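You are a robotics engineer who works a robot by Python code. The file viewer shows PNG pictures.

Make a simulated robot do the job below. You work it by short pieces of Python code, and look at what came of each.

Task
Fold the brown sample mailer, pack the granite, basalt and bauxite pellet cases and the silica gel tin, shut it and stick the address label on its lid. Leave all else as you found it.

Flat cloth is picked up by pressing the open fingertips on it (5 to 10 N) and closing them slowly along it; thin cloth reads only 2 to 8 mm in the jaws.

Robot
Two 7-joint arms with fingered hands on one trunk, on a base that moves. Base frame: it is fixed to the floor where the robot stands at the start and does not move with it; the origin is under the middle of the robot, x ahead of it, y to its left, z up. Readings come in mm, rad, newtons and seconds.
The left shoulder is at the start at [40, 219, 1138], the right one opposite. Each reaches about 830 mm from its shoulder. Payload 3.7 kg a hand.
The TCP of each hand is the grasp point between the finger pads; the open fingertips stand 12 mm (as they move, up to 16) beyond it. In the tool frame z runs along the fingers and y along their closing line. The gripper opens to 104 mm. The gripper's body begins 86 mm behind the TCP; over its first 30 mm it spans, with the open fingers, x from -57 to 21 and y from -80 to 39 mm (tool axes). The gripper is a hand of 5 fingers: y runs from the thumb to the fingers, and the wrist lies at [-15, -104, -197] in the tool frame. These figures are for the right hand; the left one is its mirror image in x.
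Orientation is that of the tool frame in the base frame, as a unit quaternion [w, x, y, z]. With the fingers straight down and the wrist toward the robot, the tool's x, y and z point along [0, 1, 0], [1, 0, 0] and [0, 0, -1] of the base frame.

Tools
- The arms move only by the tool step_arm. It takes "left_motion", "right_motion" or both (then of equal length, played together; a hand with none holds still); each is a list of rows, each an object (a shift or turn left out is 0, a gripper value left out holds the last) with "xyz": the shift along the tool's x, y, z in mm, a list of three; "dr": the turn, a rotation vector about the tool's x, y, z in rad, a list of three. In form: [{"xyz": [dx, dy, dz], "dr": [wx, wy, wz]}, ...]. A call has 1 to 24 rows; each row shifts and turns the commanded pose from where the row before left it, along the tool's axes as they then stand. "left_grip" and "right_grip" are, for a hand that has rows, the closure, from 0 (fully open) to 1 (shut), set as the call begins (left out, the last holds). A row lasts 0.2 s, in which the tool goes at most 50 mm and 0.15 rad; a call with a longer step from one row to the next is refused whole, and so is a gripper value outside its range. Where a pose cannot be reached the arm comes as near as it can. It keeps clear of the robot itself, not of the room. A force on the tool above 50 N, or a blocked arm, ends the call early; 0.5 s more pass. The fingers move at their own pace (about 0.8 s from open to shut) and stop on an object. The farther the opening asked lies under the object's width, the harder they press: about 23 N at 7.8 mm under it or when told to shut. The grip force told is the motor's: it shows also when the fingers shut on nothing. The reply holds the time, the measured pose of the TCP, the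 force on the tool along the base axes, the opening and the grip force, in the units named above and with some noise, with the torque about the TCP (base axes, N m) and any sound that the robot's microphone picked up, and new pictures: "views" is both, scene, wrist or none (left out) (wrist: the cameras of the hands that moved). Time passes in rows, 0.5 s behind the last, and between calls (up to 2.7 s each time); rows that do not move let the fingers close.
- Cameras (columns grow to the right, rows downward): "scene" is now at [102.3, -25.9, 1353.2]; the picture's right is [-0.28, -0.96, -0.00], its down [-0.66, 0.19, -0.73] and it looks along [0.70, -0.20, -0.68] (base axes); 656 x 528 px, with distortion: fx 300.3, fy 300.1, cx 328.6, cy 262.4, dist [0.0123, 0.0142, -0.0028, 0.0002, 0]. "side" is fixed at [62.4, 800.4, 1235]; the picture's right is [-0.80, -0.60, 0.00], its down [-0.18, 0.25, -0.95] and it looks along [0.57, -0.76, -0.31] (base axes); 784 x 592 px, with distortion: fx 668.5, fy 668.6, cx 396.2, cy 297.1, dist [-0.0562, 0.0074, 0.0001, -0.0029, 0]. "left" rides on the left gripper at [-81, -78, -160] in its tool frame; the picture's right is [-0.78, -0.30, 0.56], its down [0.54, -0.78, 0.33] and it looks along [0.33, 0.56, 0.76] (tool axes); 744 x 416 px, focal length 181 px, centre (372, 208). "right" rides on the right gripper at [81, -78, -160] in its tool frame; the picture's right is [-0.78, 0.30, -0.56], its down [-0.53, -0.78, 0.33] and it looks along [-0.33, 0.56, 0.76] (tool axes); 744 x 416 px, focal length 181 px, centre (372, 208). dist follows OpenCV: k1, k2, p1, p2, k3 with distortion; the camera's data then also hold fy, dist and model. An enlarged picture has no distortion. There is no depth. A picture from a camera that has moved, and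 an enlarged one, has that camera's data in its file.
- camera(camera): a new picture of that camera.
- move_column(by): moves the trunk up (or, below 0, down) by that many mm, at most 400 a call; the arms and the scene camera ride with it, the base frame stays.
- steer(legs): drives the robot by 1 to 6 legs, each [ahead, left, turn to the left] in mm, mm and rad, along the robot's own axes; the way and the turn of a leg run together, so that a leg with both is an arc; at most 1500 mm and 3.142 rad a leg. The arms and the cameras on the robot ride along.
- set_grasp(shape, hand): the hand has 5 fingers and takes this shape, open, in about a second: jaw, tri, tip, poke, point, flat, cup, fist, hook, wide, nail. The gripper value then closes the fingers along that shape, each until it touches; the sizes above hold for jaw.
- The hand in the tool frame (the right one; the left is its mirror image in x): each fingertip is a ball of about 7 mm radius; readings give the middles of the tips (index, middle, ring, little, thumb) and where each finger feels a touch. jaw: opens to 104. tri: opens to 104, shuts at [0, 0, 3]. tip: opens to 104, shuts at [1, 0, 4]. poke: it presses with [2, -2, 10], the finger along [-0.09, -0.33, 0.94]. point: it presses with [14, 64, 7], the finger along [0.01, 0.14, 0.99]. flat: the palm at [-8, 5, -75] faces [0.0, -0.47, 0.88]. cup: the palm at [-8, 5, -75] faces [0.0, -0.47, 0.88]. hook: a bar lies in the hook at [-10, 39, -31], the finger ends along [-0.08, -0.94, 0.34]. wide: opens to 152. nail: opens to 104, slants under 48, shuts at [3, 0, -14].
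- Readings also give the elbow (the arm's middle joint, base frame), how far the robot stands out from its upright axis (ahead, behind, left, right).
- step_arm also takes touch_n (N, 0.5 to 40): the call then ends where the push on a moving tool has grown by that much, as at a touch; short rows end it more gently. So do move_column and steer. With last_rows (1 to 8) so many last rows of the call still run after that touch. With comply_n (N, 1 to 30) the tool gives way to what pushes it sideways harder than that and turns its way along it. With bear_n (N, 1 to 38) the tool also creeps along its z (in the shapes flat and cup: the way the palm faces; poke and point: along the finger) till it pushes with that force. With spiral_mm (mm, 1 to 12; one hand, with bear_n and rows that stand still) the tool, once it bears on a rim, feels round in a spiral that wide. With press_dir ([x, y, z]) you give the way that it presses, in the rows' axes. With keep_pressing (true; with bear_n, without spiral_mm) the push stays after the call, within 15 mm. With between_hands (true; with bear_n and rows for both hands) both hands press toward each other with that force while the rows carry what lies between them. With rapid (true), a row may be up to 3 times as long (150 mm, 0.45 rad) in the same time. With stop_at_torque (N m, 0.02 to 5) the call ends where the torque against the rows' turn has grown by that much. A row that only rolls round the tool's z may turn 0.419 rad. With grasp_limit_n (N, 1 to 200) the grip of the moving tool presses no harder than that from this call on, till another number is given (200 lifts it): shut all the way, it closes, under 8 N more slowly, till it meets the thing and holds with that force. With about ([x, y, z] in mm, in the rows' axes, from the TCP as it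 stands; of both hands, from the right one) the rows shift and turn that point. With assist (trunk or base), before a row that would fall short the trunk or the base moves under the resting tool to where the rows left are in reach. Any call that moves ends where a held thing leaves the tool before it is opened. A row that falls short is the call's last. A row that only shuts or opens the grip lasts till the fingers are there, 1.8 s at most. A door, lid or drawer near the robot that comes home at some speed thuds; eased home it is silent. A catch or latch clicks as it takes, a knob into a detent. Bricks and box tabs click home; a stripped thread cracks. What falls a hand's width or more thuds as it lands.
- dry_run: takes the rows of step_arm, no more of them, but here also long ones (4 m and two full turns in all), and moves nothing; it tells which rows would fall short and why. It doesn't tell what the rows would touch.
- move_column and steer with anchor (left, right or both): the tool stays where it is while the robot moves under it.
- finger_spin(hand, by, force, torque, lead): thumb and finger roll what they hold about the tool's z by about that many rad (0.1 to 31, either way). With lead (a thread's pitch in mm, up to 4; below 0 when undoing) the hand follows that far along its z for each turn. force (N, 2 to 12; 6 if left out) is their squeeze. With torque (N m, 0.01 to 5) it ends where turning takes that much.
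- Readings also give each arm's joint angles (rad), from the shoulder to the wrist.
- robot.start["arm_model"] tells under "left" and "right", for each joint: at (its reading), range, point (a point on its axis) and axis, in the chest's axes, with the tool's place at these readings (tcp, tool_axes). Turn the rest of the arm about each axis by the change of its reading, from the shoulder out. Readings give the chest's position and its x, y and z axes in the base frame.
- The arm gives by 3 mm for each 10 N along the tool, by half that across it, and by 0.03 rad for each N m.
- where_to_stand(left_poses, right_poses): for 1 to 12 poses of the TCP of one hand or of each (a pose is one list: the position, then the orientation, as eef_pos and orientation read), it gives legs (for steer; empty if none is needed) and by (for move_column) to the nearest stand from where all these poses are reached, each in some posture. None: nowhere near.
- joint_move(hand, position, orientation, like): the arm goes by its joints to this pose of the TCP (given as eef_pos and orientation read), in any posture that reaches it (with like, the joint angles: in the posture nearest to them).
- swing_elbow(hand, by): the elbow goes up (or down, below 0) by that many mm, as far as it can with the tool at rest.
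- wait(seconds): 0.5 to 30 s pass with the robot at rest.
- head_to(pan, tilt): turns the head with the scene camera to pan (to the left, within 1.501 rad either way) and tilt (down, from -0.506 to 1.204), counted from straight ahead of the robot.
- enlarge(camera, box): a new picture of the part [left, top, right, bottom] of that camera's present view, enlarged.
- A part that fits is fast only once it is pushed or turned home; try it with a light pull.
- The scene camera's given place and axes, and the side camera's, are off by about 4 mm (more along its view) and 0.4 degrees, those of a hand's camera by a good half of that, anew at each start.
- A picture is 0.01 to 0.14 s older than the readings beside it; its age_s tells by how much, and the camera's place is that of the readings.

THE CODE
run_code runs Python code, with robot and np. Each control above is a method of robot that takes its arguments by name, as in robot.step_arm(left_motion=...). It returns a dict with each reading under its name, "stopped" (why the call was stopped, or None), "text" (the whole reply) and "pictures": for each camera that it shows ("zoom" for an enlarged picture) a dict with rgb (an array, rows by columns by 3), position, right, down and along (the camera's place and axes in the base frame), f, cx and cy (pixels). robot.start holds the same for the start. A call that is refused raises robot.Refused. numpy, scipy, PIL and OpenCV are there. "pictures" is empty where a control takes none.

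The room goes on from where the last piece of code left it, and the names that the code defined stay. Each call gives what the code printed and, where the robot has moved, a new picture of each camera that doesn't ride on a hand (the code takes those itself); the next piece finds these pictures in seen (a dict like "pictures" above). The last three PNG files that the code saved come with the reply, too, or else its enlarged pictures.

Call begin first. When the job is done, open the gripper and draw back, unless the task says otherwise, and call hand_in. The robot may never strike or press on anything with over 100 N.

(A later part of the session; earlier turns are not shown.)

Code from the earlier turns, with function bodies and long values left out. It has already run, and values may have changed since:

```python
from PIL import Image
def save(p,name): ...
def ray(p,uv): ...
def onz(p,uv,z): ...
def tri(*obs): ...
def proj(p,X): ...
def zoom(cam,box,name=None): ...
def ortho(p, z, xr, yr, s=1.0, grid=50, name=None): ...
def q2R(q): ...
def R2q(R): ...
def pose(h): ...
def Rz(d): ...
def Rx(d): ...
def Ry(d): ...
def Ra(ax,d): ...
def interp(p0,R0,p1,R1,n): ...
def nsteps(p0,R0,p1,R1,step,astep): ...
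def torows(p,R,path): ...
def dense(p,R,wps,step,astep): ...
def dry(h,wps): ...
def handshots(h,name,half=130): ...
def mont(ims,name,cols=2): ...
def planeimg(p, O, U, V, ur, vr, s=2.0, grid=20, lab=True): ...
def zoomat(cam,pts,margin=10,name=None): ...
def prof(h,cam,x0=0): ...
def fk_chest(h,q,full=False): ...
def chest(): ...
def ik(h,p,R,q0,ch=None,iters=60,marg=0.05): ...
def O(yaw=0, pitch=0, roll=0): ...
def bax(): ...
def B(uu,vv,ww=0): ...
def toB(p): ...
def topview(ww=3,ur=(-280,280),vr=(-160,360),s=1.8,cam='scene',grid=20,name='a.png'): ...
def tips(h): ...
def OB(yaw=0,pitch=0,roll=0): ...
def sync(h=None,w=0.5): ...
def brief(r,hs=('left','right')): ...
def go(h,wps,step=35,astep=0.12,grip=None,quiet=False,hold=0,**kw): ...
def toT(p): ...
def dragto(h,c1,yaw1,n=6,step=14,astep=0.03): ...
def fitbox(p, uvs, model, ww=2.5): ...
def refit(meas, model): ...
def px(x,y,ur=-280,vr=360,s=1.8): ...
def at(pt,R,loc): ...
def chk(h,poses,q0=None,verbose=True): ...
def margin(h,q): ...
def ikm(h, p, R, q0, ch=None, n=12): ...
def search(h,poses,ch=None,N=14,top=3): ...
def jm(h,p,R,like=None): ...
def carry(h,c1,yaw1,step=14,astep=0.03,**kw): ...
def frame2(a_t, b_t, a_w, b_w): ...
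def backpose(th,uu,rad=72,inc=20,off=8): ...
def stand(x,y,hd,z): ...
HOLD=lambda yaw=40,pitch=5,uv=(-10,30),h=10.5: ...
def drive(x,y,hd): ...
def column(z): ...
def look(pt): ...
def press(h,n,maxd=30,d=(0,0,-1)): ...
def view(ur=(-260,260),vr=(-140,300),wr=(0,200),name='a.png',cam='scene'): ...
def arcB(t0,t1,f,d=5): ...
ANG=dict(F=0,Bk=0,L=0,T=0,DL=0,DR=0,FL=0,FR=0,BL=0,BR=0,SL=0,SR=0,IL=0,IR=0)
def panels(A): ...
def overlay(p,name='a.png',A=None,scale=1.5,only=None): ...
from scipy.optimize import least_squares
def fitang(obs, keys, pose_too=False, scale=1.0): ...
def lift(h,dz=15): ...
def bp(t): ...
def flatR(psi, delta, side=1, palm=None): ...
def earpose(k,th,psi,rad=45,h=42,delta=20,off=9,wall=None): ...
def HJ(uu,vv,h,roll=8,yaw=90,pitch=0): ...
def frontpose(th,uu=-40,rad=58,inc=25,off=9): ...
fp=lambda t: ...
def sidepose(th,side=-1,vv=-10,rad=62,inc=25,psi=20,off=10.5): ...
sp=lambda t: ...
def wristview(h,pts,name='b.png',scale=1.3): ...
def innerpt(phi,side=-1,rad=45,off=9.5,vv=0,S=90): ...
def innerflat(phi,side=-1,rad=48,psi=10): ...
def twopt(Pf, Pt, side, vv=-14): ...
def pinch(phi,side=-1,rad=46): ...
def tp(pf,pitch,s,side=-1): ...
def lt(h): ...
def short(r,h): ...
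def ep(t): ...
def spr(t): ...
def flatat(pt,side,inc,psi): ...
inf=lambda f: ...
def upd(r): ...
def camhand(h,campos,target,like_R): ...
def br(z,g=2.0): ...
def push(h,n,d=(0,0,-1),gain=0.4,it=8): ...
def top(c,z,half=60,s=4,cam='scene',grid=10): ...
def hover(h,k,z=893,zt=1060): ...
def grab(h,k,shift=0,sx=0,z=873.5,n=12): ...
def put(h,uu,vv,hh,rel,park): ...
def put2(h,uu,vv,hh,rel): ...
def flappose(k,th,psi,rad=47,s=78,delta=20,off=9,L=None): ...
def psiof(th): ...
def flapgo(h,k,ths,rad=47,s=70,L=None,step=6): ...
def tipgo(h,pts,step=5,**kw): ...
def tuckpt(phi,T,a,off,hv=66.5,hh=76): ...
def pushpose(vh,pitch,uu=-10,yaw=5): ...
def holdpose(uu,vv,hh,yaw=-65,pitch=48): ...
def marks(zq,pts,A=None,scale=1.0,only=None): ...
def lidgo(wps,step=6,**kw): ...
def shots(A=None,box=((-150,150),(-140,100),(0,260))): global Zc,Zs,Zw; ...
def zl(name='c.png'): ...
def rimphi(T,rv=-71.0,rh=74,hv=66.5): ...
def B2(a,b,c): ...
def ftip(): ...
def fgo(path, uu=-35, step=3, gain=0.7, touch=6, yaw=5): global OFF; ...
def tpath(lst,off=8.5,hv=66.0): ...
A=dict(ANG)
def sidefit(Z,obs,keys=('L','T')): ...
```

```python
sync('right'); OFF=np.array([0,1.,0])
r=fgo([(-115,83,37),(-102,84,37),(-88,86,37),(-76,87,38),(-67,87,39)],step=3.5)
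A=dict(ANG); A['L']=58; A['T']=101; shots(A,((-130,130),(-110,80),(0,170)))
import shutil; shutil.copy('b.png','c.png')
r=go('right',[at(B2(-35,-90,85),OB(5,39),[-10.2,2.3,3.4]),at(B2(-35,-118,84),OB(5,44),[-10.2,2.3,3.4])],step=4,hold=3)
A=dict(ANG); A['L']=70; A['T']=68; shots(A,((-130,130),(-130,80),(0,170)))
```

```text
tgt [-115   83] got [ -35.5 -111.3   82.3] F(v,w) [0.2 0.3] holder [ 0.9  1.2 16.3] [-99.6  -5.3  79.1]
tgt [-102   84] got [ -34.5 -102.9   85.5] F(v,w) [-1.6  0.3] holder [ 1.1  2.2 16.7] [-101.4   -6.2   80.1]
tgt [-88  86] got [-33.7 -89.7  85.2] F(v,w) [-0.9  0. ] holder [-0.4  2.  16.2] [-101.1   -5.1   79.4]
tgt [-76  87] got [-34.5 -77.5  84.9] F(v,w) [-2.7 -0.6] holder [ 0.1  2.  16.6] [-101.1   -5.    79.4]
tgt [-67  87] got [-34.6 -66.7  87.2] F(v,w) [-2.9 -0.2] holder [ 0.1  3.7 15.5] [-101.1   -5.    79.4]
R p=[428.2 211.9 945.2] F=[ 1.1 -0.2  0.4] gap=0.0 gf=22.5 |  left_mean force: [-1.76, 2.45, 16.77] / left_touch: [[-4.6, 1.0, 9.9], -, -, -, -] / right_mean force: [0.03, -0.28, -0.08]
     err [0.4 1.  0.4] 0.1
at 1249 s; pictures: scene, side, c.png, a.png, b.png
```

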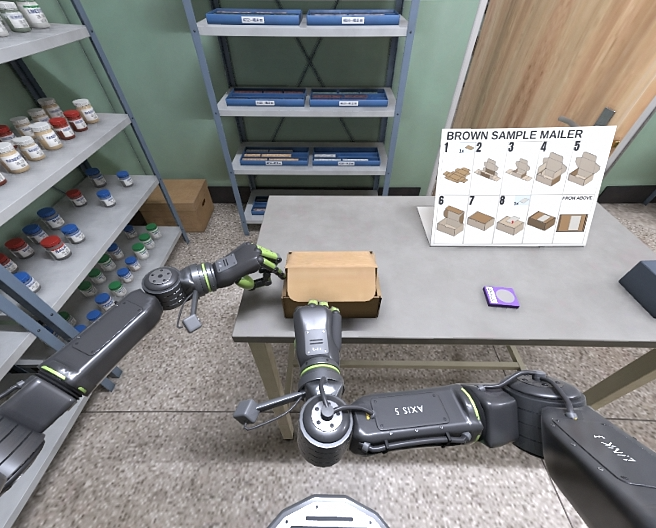

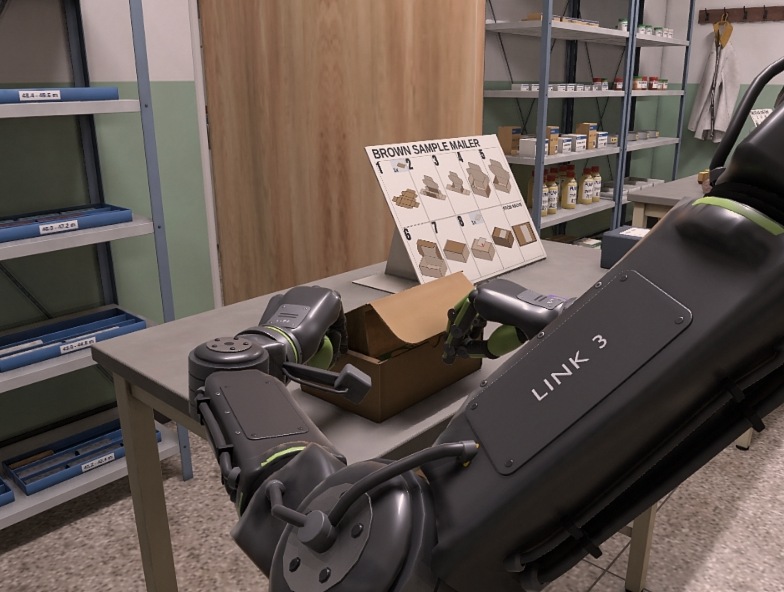

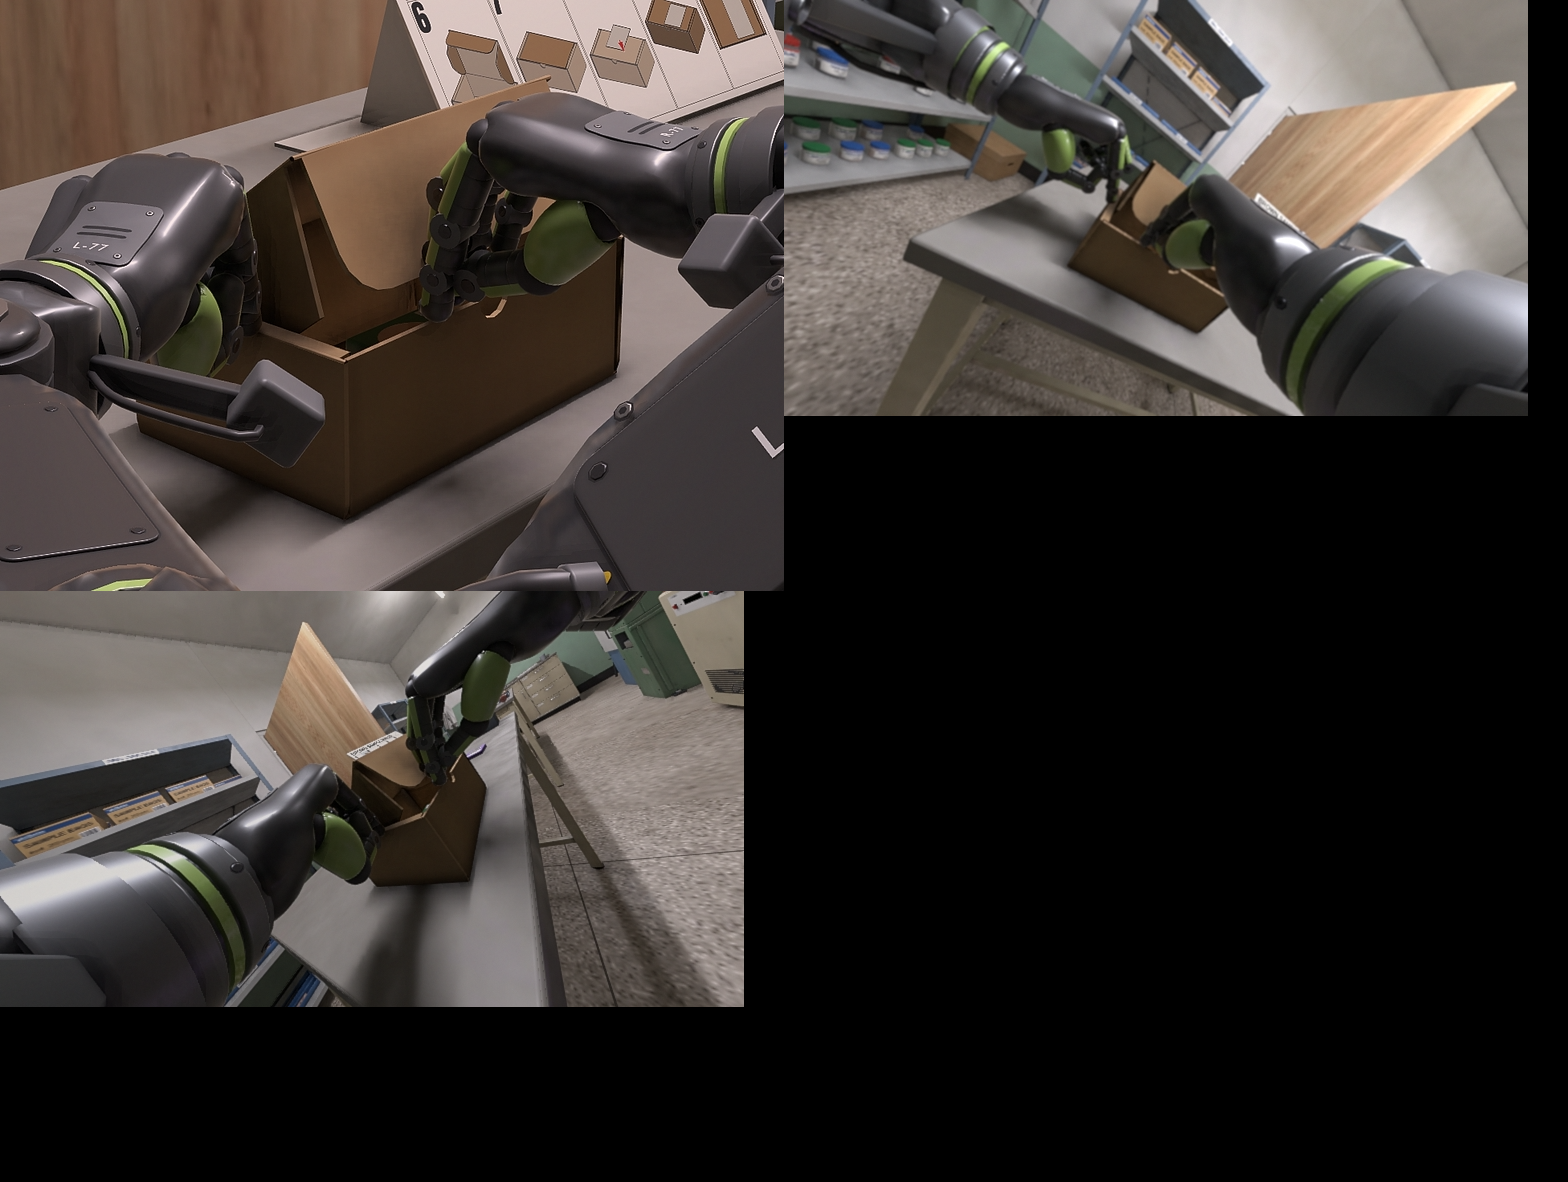

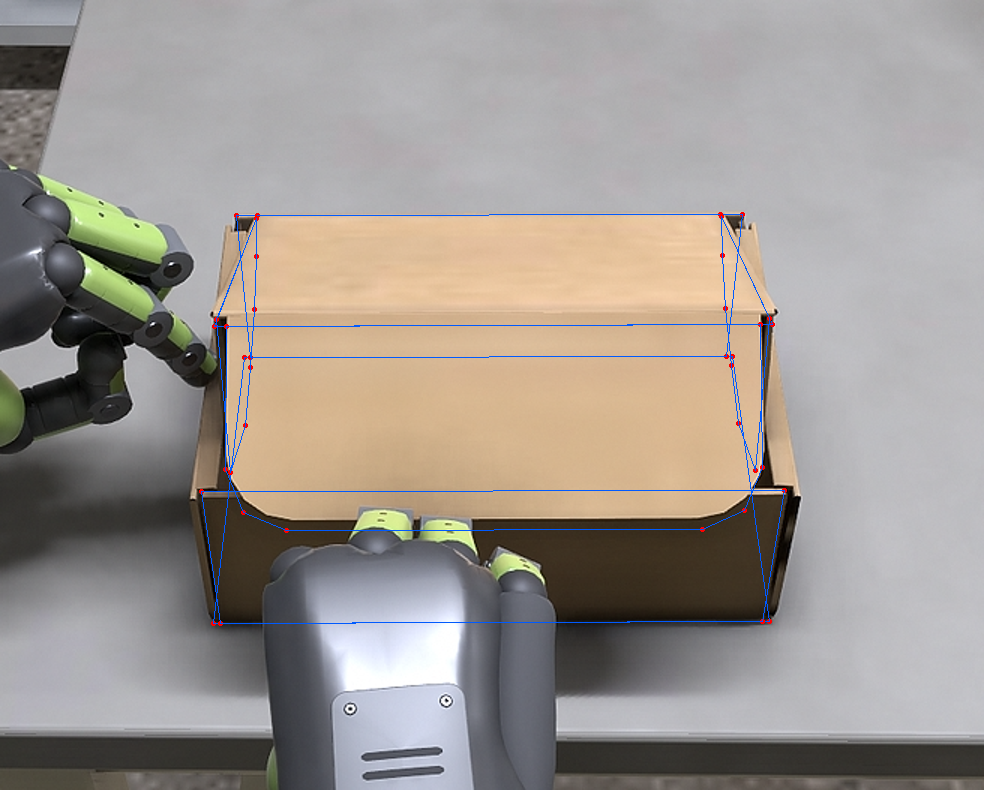

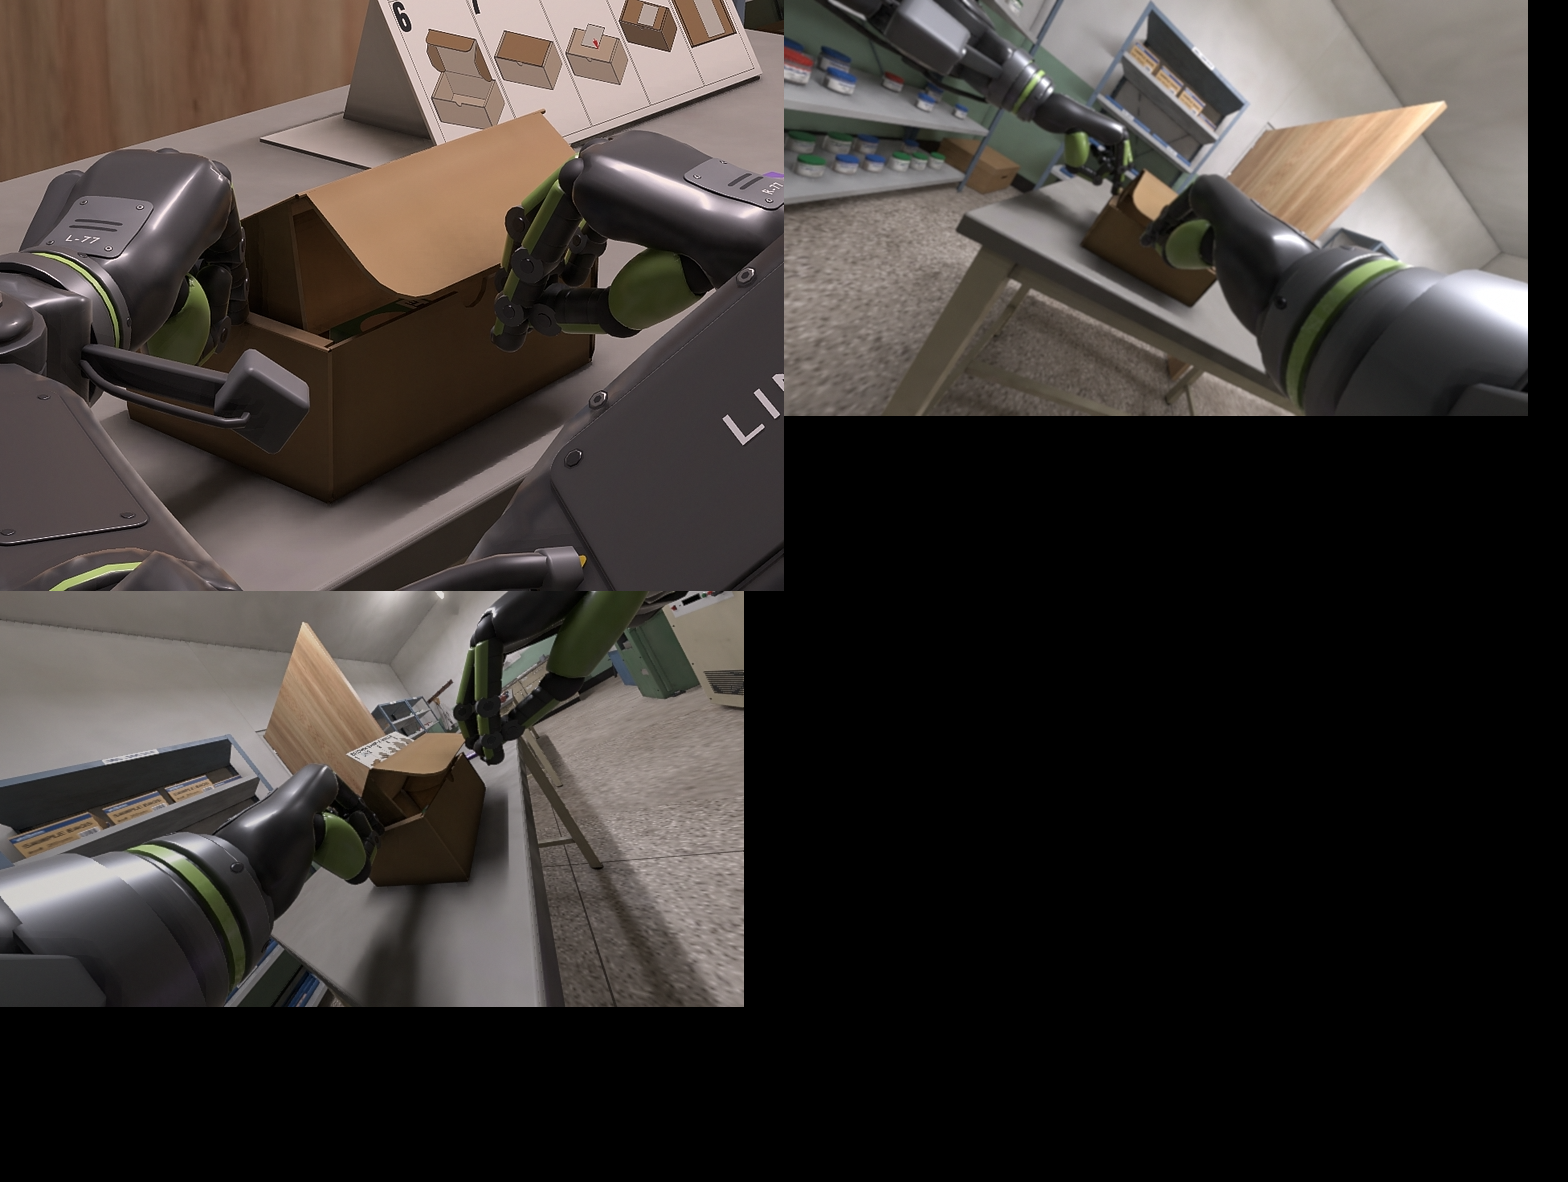

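```python
sync('right'); OFF=np.array([0,0.,0])
pa=[(-115,110,48)]+tpath([(61,55,47,50),(61,68,47,50),(61,78,47,51),(60,88,46,52),(58,96,46,53),(57,102,46,54)],hv=75.6)
print(np.round(pa,1))
r=fgo(pa,step=3.5)
A=dict(ANG); A['L']=64; A['T']=102; shots(A,((-130,130),(-110,80),(0,170)))
```

```text
[[-115.   110.    48. ]
 [ -84.1  126.1   50. ]
 [ -80.   116.1   50. ]
 [ -75.4  109.1   51. ]
 [ -68.6  106.5   52. ]
 [ -62.5  107.3   53. ]
 [ -57.8  106.9   54. ]]
tgt [-115  110] got [ -33.4 -115.4  110.2] F(v,w) [0.3 0.1] holder [-1.8  2.2 16.8] [-102.1   -5.2   79.9]
tgt [-84.1 126.1] got [-33.6 -82.7 125.3] F(v,w) [-1.   0.1] holder [-2.2  1.9 16.7] [-101.8   -4.8   79.9]
tgt [-80.  116.1] got [-34.9 -79.9 115.7] F(v,w) [ 0.3 -0.5] holder [-2.1  1.8 16.3] [-101.8   -4.7   79.9]
tgt [-75.4 109.1] got [-35.1 -75.5 110.3] F(v,w) [-0.2  0.2] holder [-2.   0.9 16.7] [-101.8   -4.8   79.9]
tgt [-68.6 106.5] got [-35.4 -71.7 105.1] F(v,w) [-2.3  0.9] holder [-2.   1.2 17.1] [-101.8   -4.8   79.9]
tgt [-62.5 107.3] got [-33.5 -62.9 107.7] F(v,w) [-2.1  0.7] holder [-1.   2.3 17. ] [-101.8   -4.8   79.9]
tgt [-57.8 106.9] got [-35.3 -59.6 108.5] F(v,w) [-3.6  0.2] holder [-1.1  2.2 16.6] [-101.8   -4.7   79.9]
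at 1259 s; pictures: scene, side, a.png, b.png
```

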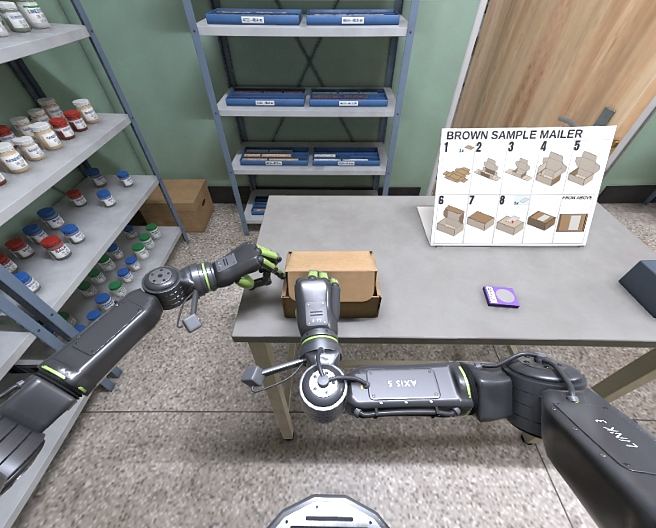

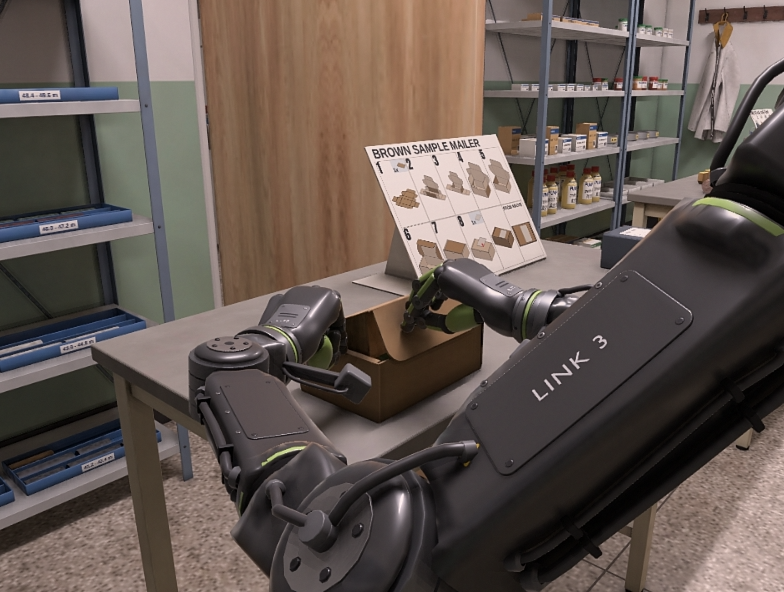

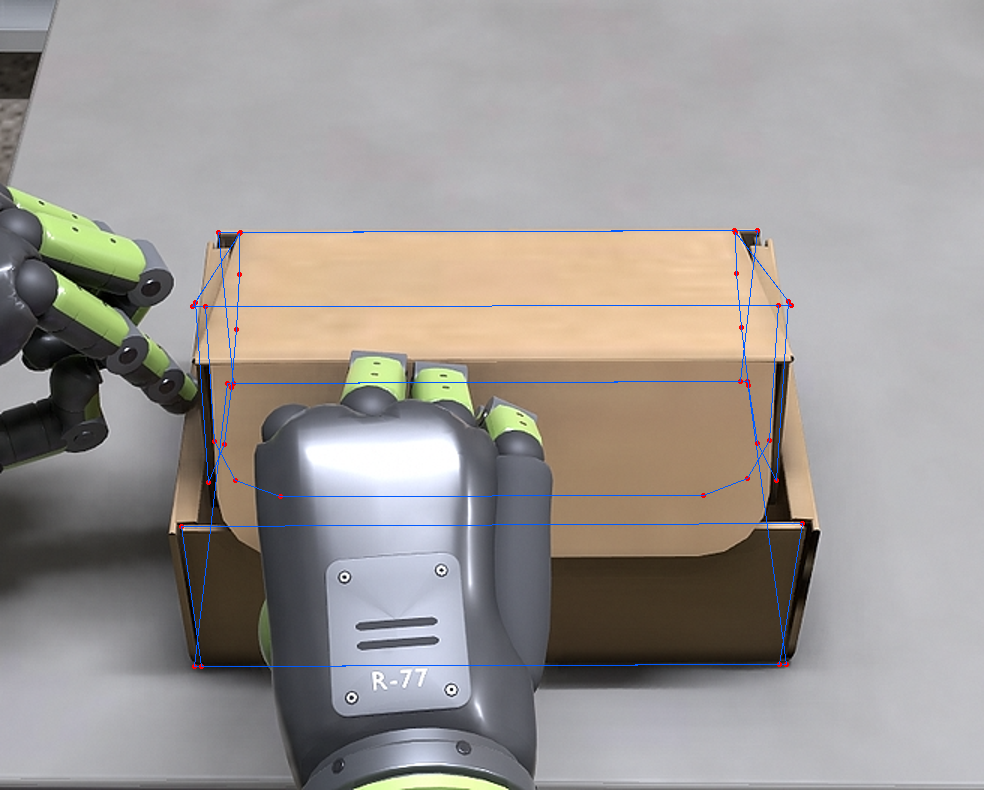

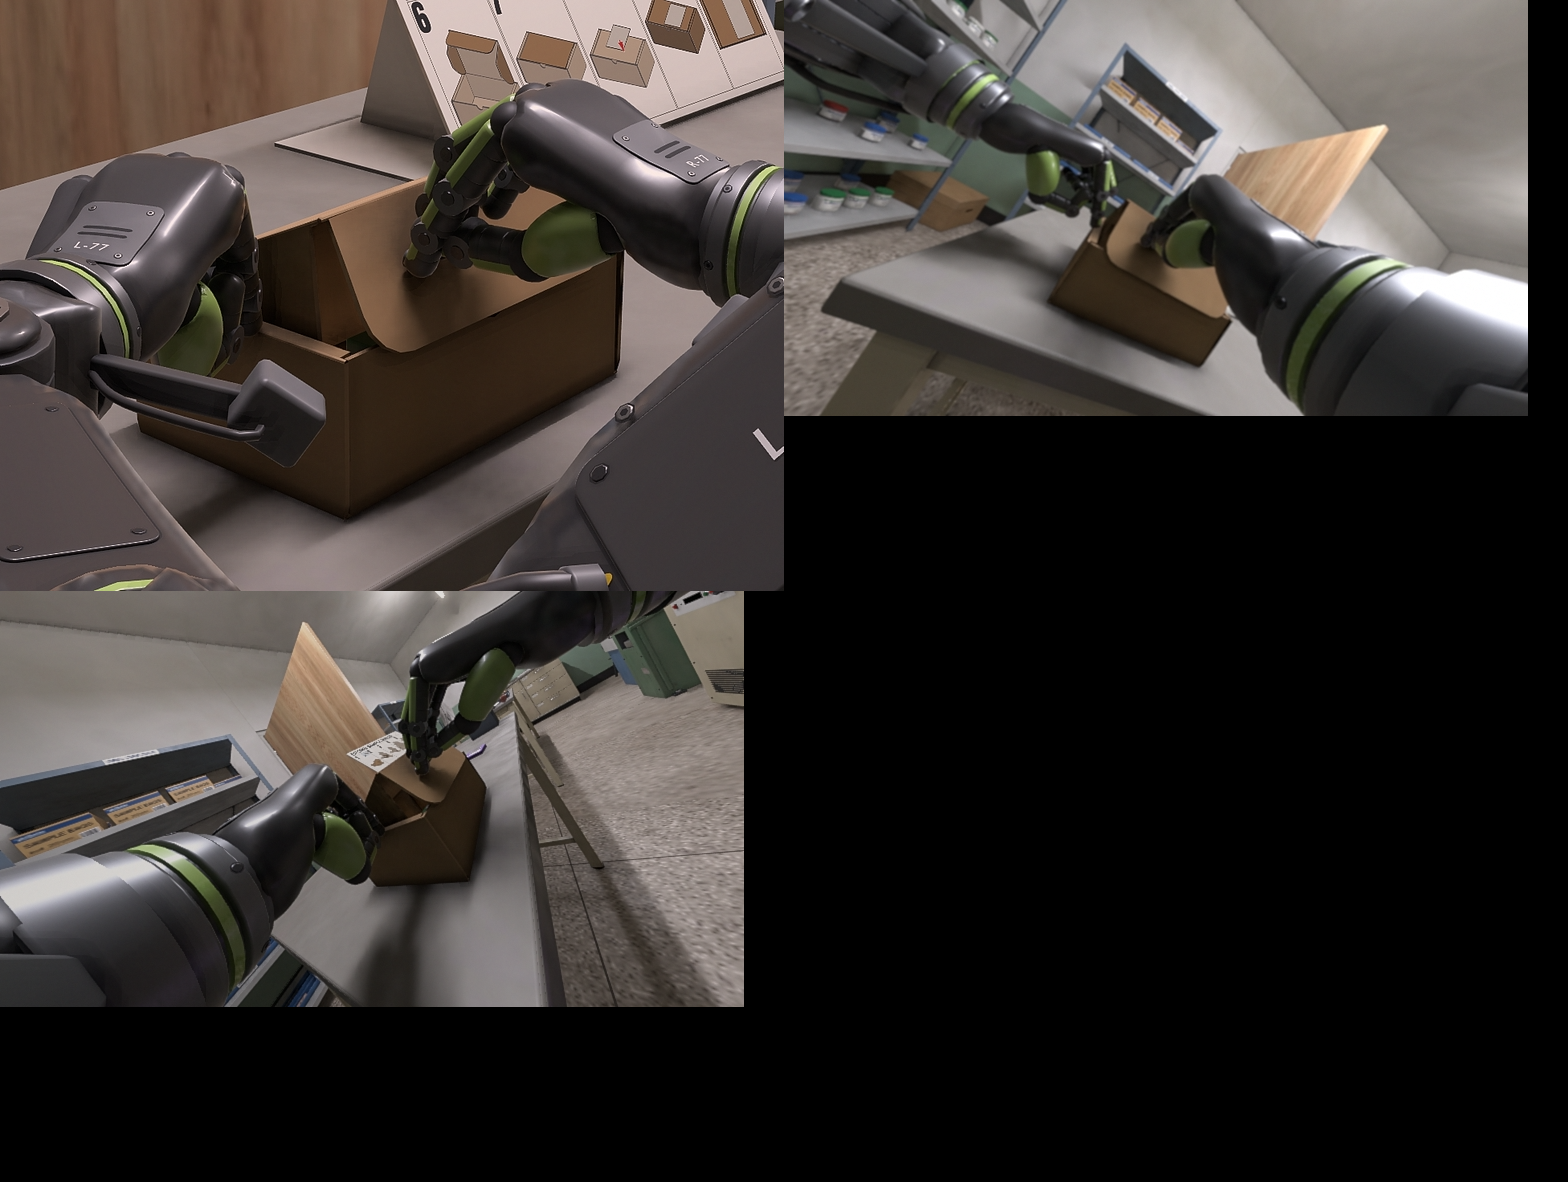

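```python
r=upd(robot.wait(seconds=2)); brief(r)
ANG['L']=74; ANG['T']=86
sidefit(Zc,[((350,362),'F',1),((350,515),'F',0),((313,220),'L',1),((412,351),'T',3),((328,220),'T',0)])
o,e,n,t=panels(ANG)['_T']; print([np.round([(q-o)@e,(q-o)@n],1) for q in tips('right')])
r=fgo([(-57,112,54),(-55,116,54)],step=1.5)
r=upd(robot.wait(seconds=1.5)); brief(r)
shots(None,((-130,130),(-110,80),(0,170)))
```

```text
L p=[550.8 263.6 942.2] F=[-0.5  1.9 15.9] gap=0.2 gf=0.1 | R p=[486.9 209.1 968.6] F=[-3.6 -1.   0.9] gap=0.0 gf=23.4 |  left_mean force: [-0.75, 2.2, 16.01] / left_touch: [[-5.3, 1.2, 9.7], -, -, -, -] / right_mean force: [-3.67, -0.74, 0.77]
[72.  87.9  6.1 -2.9] [-8.5 -0.5  1.8  2.7  7.5 -0.4  0.2  0.9 -1.  -2.7]
crease [-92.  -42.2 130.5] tip [-68.  -72.8  70.9]
[array([30.4, -7.3]), array([27.2, -4.9]), array([24.3, -5.7]), array([ 19.8, -16.7]), array([ 19.4, -10.2])]
tgt [-57 112] got [-35.  -57.4 110.8] F(v,w) [-4.5  1.2] holder [-1.1  1.7 15.4] [-101.8   -4.7   79.9]
tgt [-55 116] got [-34.1 -54.6 116.8] F(v,w) [-3.8  1.8] holder [ 0.   1.2 15.1] [-101.8   -4.7   79.9]
L p=[550.9 263.6 942.2] F=[-0.6  1.7 16.1] gap=0.2 gf=0.0 | R p=[491.9 207.6 977.1] F=[-3.1 -0.8  0.6] gap=0.0 gf=23.2 |  left_mean force: [-0.44, 2.01, 15.98] / left_touch: [[-5.2, 0.9, 10.0], -, -, -, -] / right_mean force: [-3.79, -0.27, 0.82]
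at 1265 s; pictures: scene, side, a.png, b.png
```

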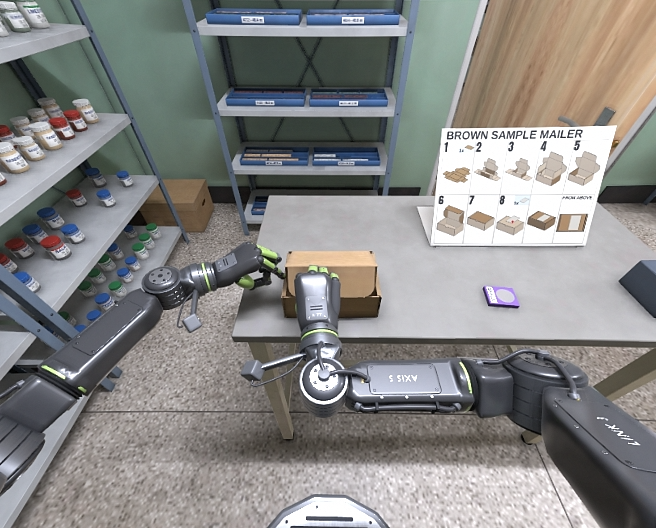

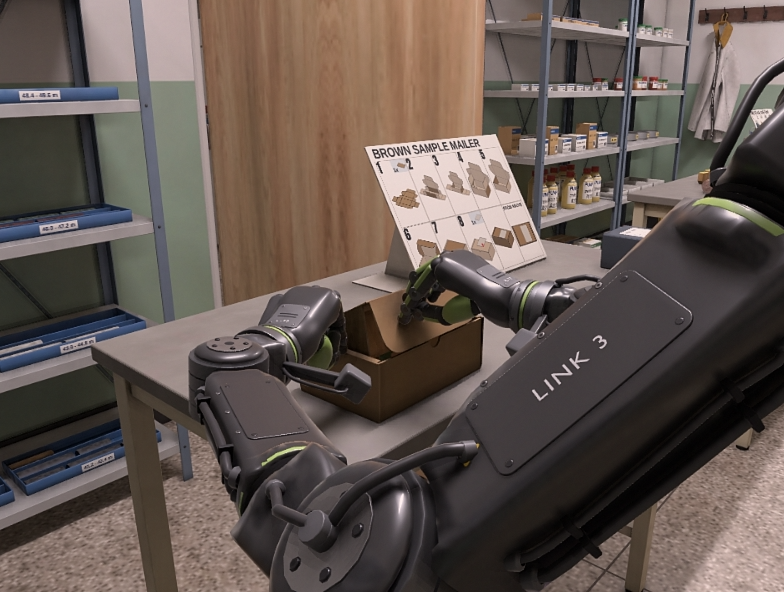

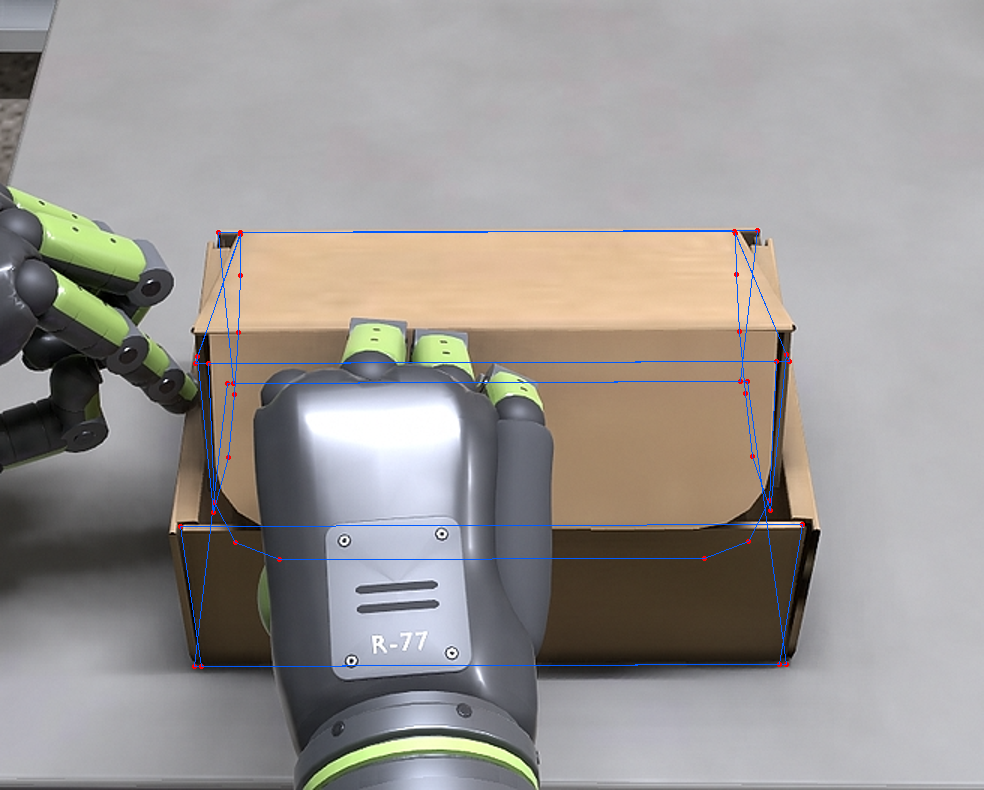

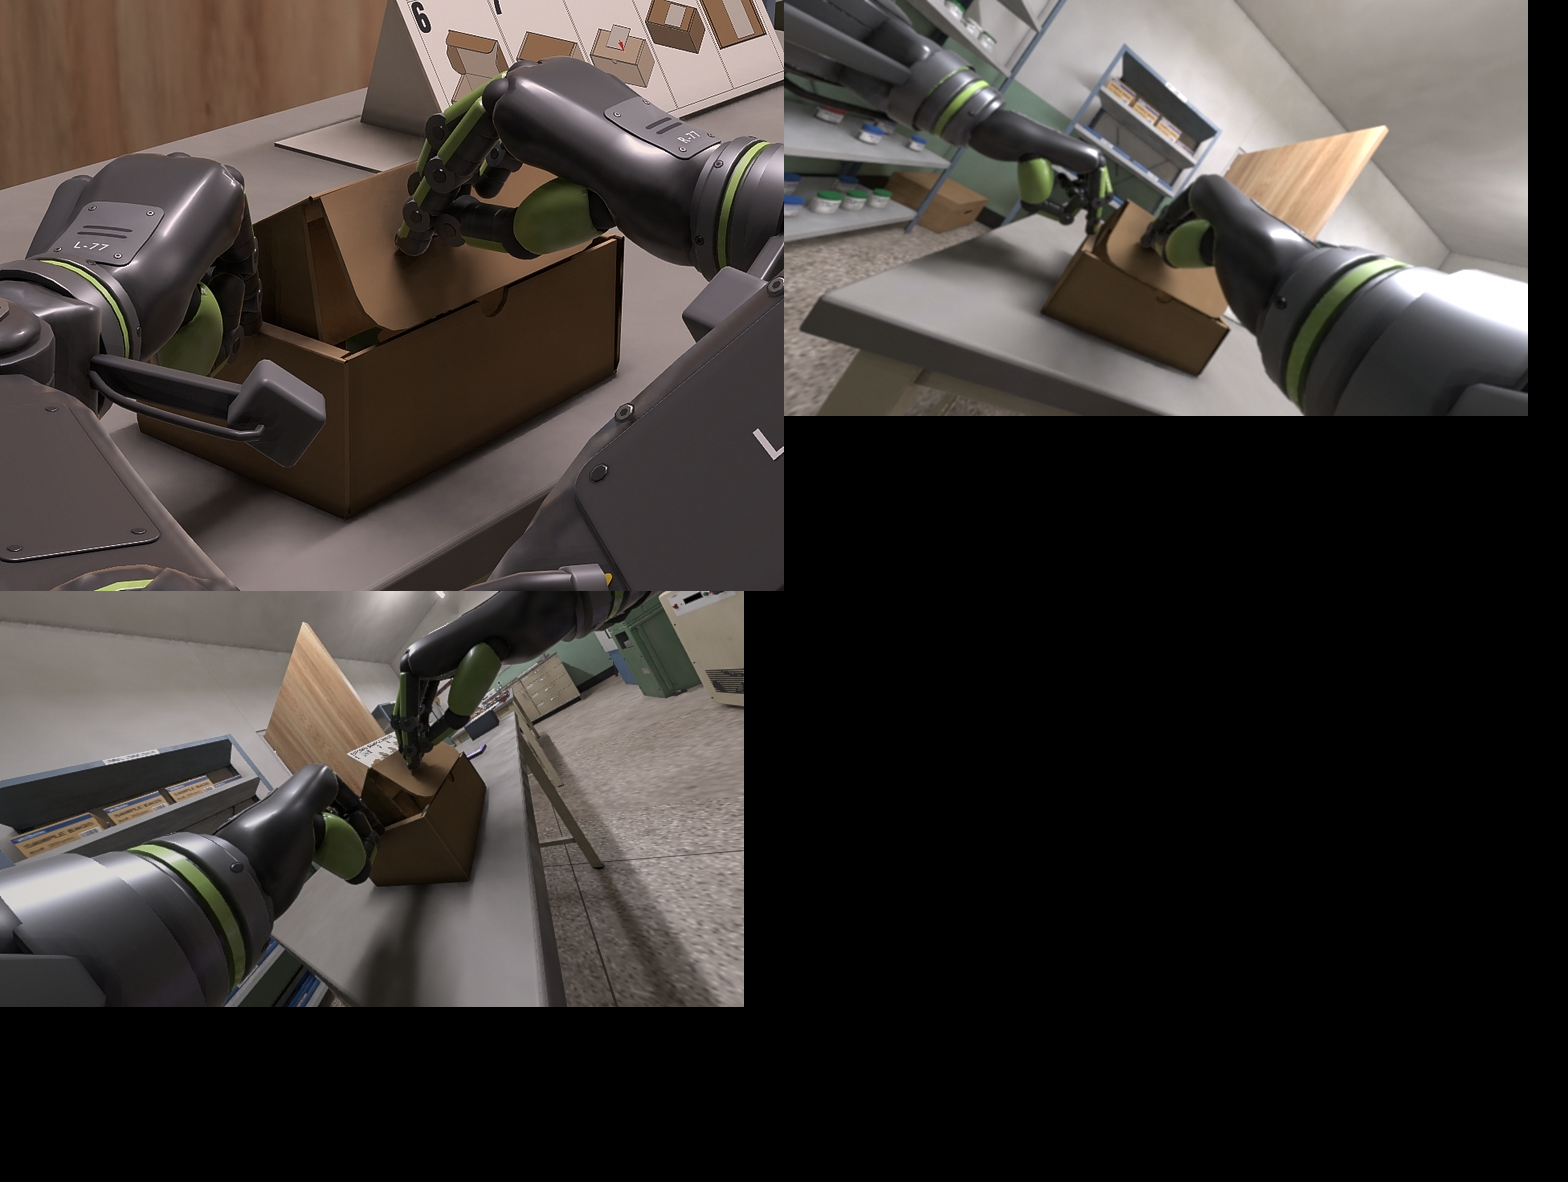

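```python
r=fgo([(-52,118.5,54),(-48.5,119.5,54)],step=1.2)
def close_look():
    global Zc,Zs,Zl
    Zc=zoomat('side',[B(a,b,c) for a in(-105,-20) for b in(-80,-30) for c in(55,150)],1)
    Zl=zoomat('left',[B(a,b,c) for a in(-100,-40) for b in(-85,-30) for c in(55,150)],1)
    Zs=zoomat('scene',[B(a,b,c) for a in(30,110) for b in(-75,-30) for c in(60,145)],1)
    mont([Image.fromarray(q['rgb']) for q in(Zc,Zl,Zs)],'a.png')
close_look()
```

```text
tgt [-52.  118.5] got [-35.7 -52.  118. ] F(v,w) [-4.7  2. ] holder [ 0.   2.1 15.4] [-101.8   -4.6   79.9]
tgt [-48.5 119.5] got [-34.9 -49.2 120.5] F(v,w) [-3.8  0.9] holder [-1.   1.5 16.4] [-101.9   -4.6   79.8]
at 1267 s; pictures: scene, side, a.png
```

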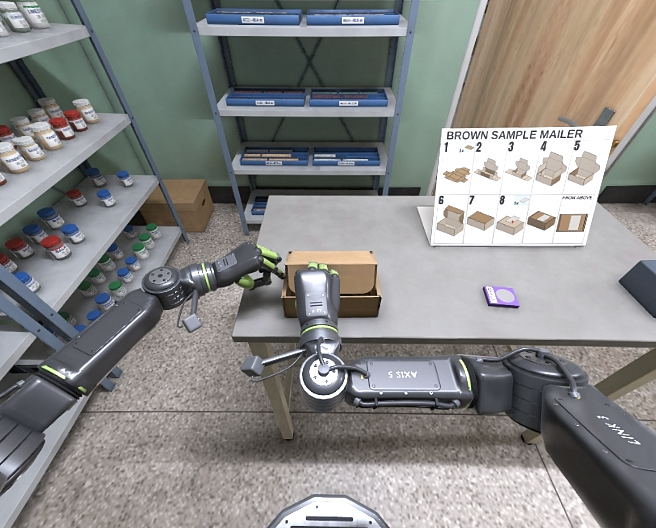

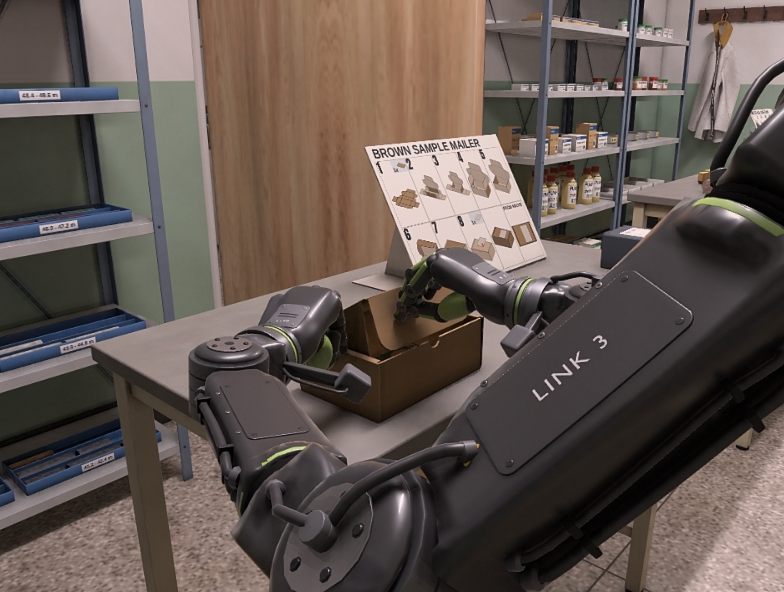

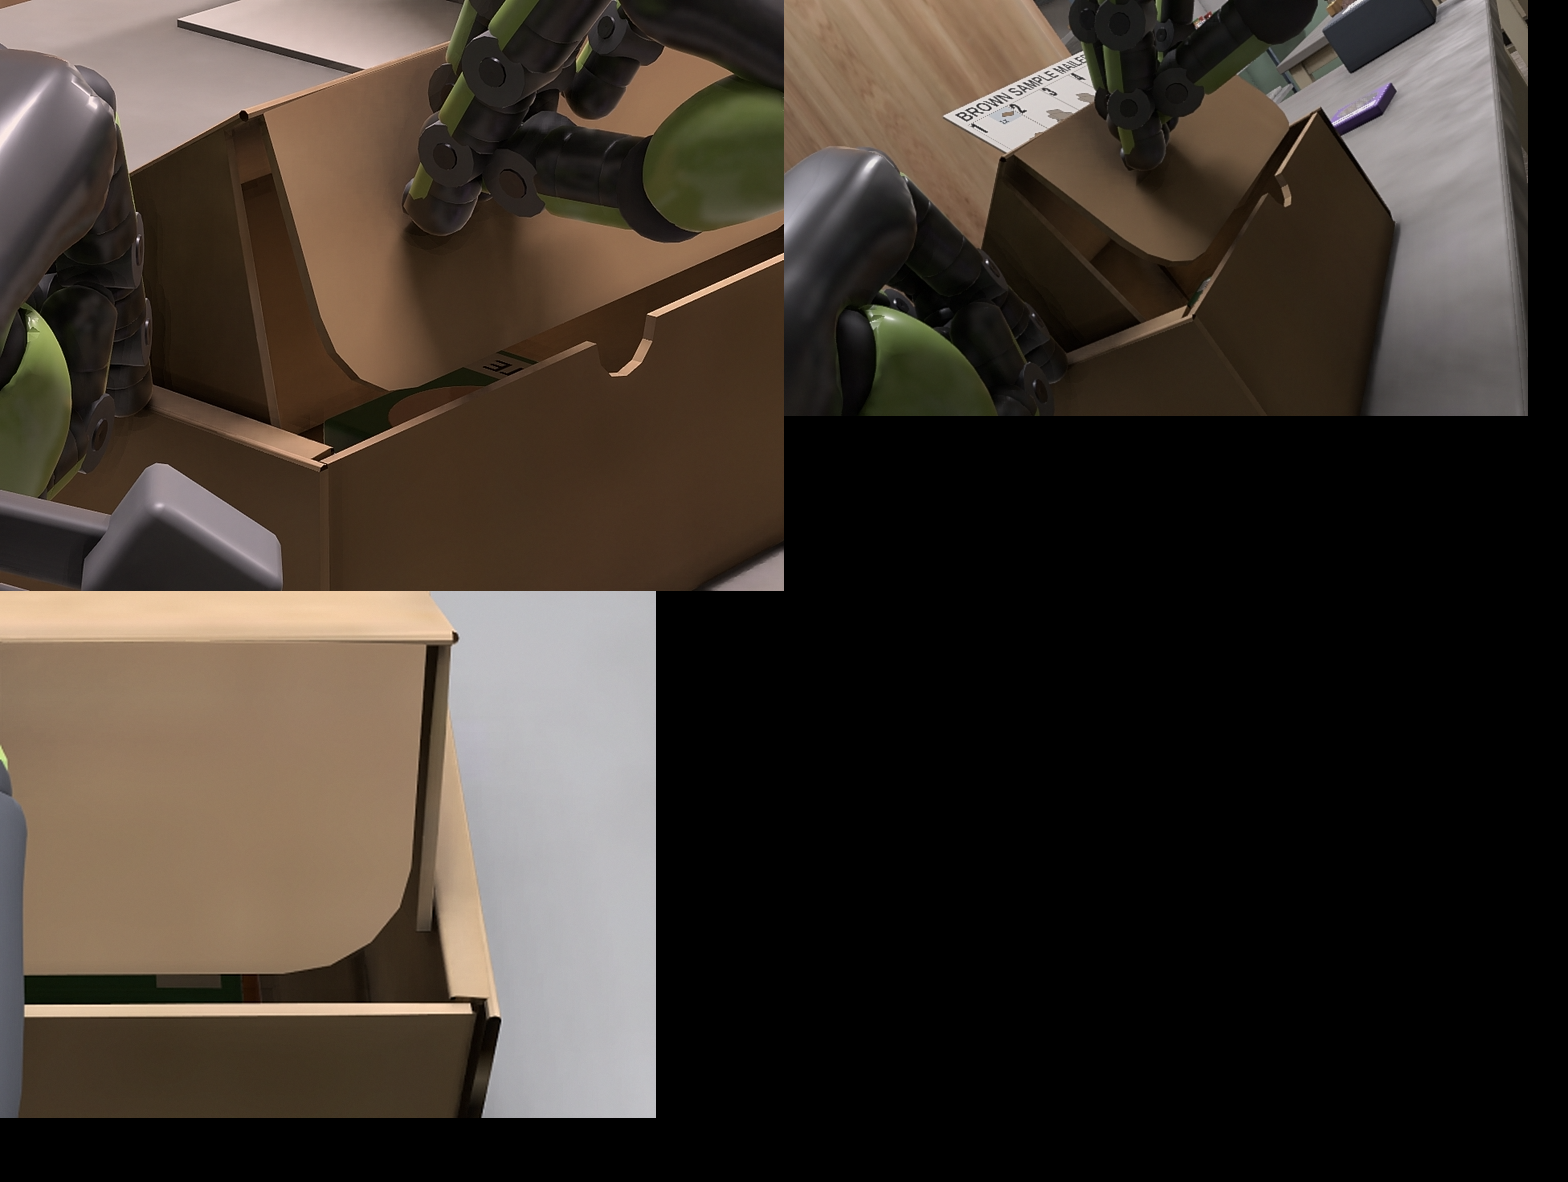

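```python
def lineoff(Z,vv,hh,px):
    a,b=proj(Z,[B(-60,vv,hh),B(60,vv,hh)]); d=(b-a)/np.linalg.norm(b-a); return float(np.array([-d[1],d[0]])@(np.array(px)-a))
rimv=toB(panels(ANG)['F'][1])[1]+1.5; print('rim inner',rimv)
obs=[(Zs,(150,382),(150,414)),(Zc,(500,345),(500,382)),(Zl,(1235-784,215),(1243-784,226))]
for sel in([0,1],[0,1,2]):
    s=least_squares(lambda x:[lineoff(obs[i][0],x[0],x[1],obs[i][1])-lineoff(obs[i][0],rimv,74,obs[i][2]) for i in sel],[-58,80]); print(s.x,s.fun)
```

```text
rim inner -59.8927969410032
[-58.932  82.131] [-0. -0.]
[-56.703  79.553] [ 0.654 -4.619  6.149]
at 1267 s; pictures: none, as the robot has not moved
```

```python
def arcp(r_,ang): return (75.6-r_*np.cos(np.radians(ang)),76+r_*np.sin(np.radians(ang)),54)
r=fgo([arcp(130.8,19.5),arcp(130.5,17),arcp(130.5,14.5),arcp(131,12)],step=1.5,touch=3)
close_look()
```

```text
tgt [-47.7 119.7] got [-34.2 -46.5 119.2] F(v,w) [-4.8  2. ] holder [ 0.1  1.5 14.9] [-101.9   -4.6   79.8]
tgt [-49.2 114.2] got [-34.7 -50.7 115.6] F(v,w) [-4.2  0.9] holder [-1.   2.7 16. ] [-101.8   -4.6   79.8]
tgt [-50.7 108.7] got [-35.  -49.2 108.6] F(v,w) [-4.5  1.6] holder [ 0.6  1.  16. ] [-101.9   -4.6   79.8]
tgt [-52.5 103.2] got [-35.6 -52.4 104.3] F(v,w) [-3.4  1.3] holder [-0.6  2.1 16. ] [-100.8   -6.2   80.5]
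at 1272 s; pictures: scene, side, a.png
```

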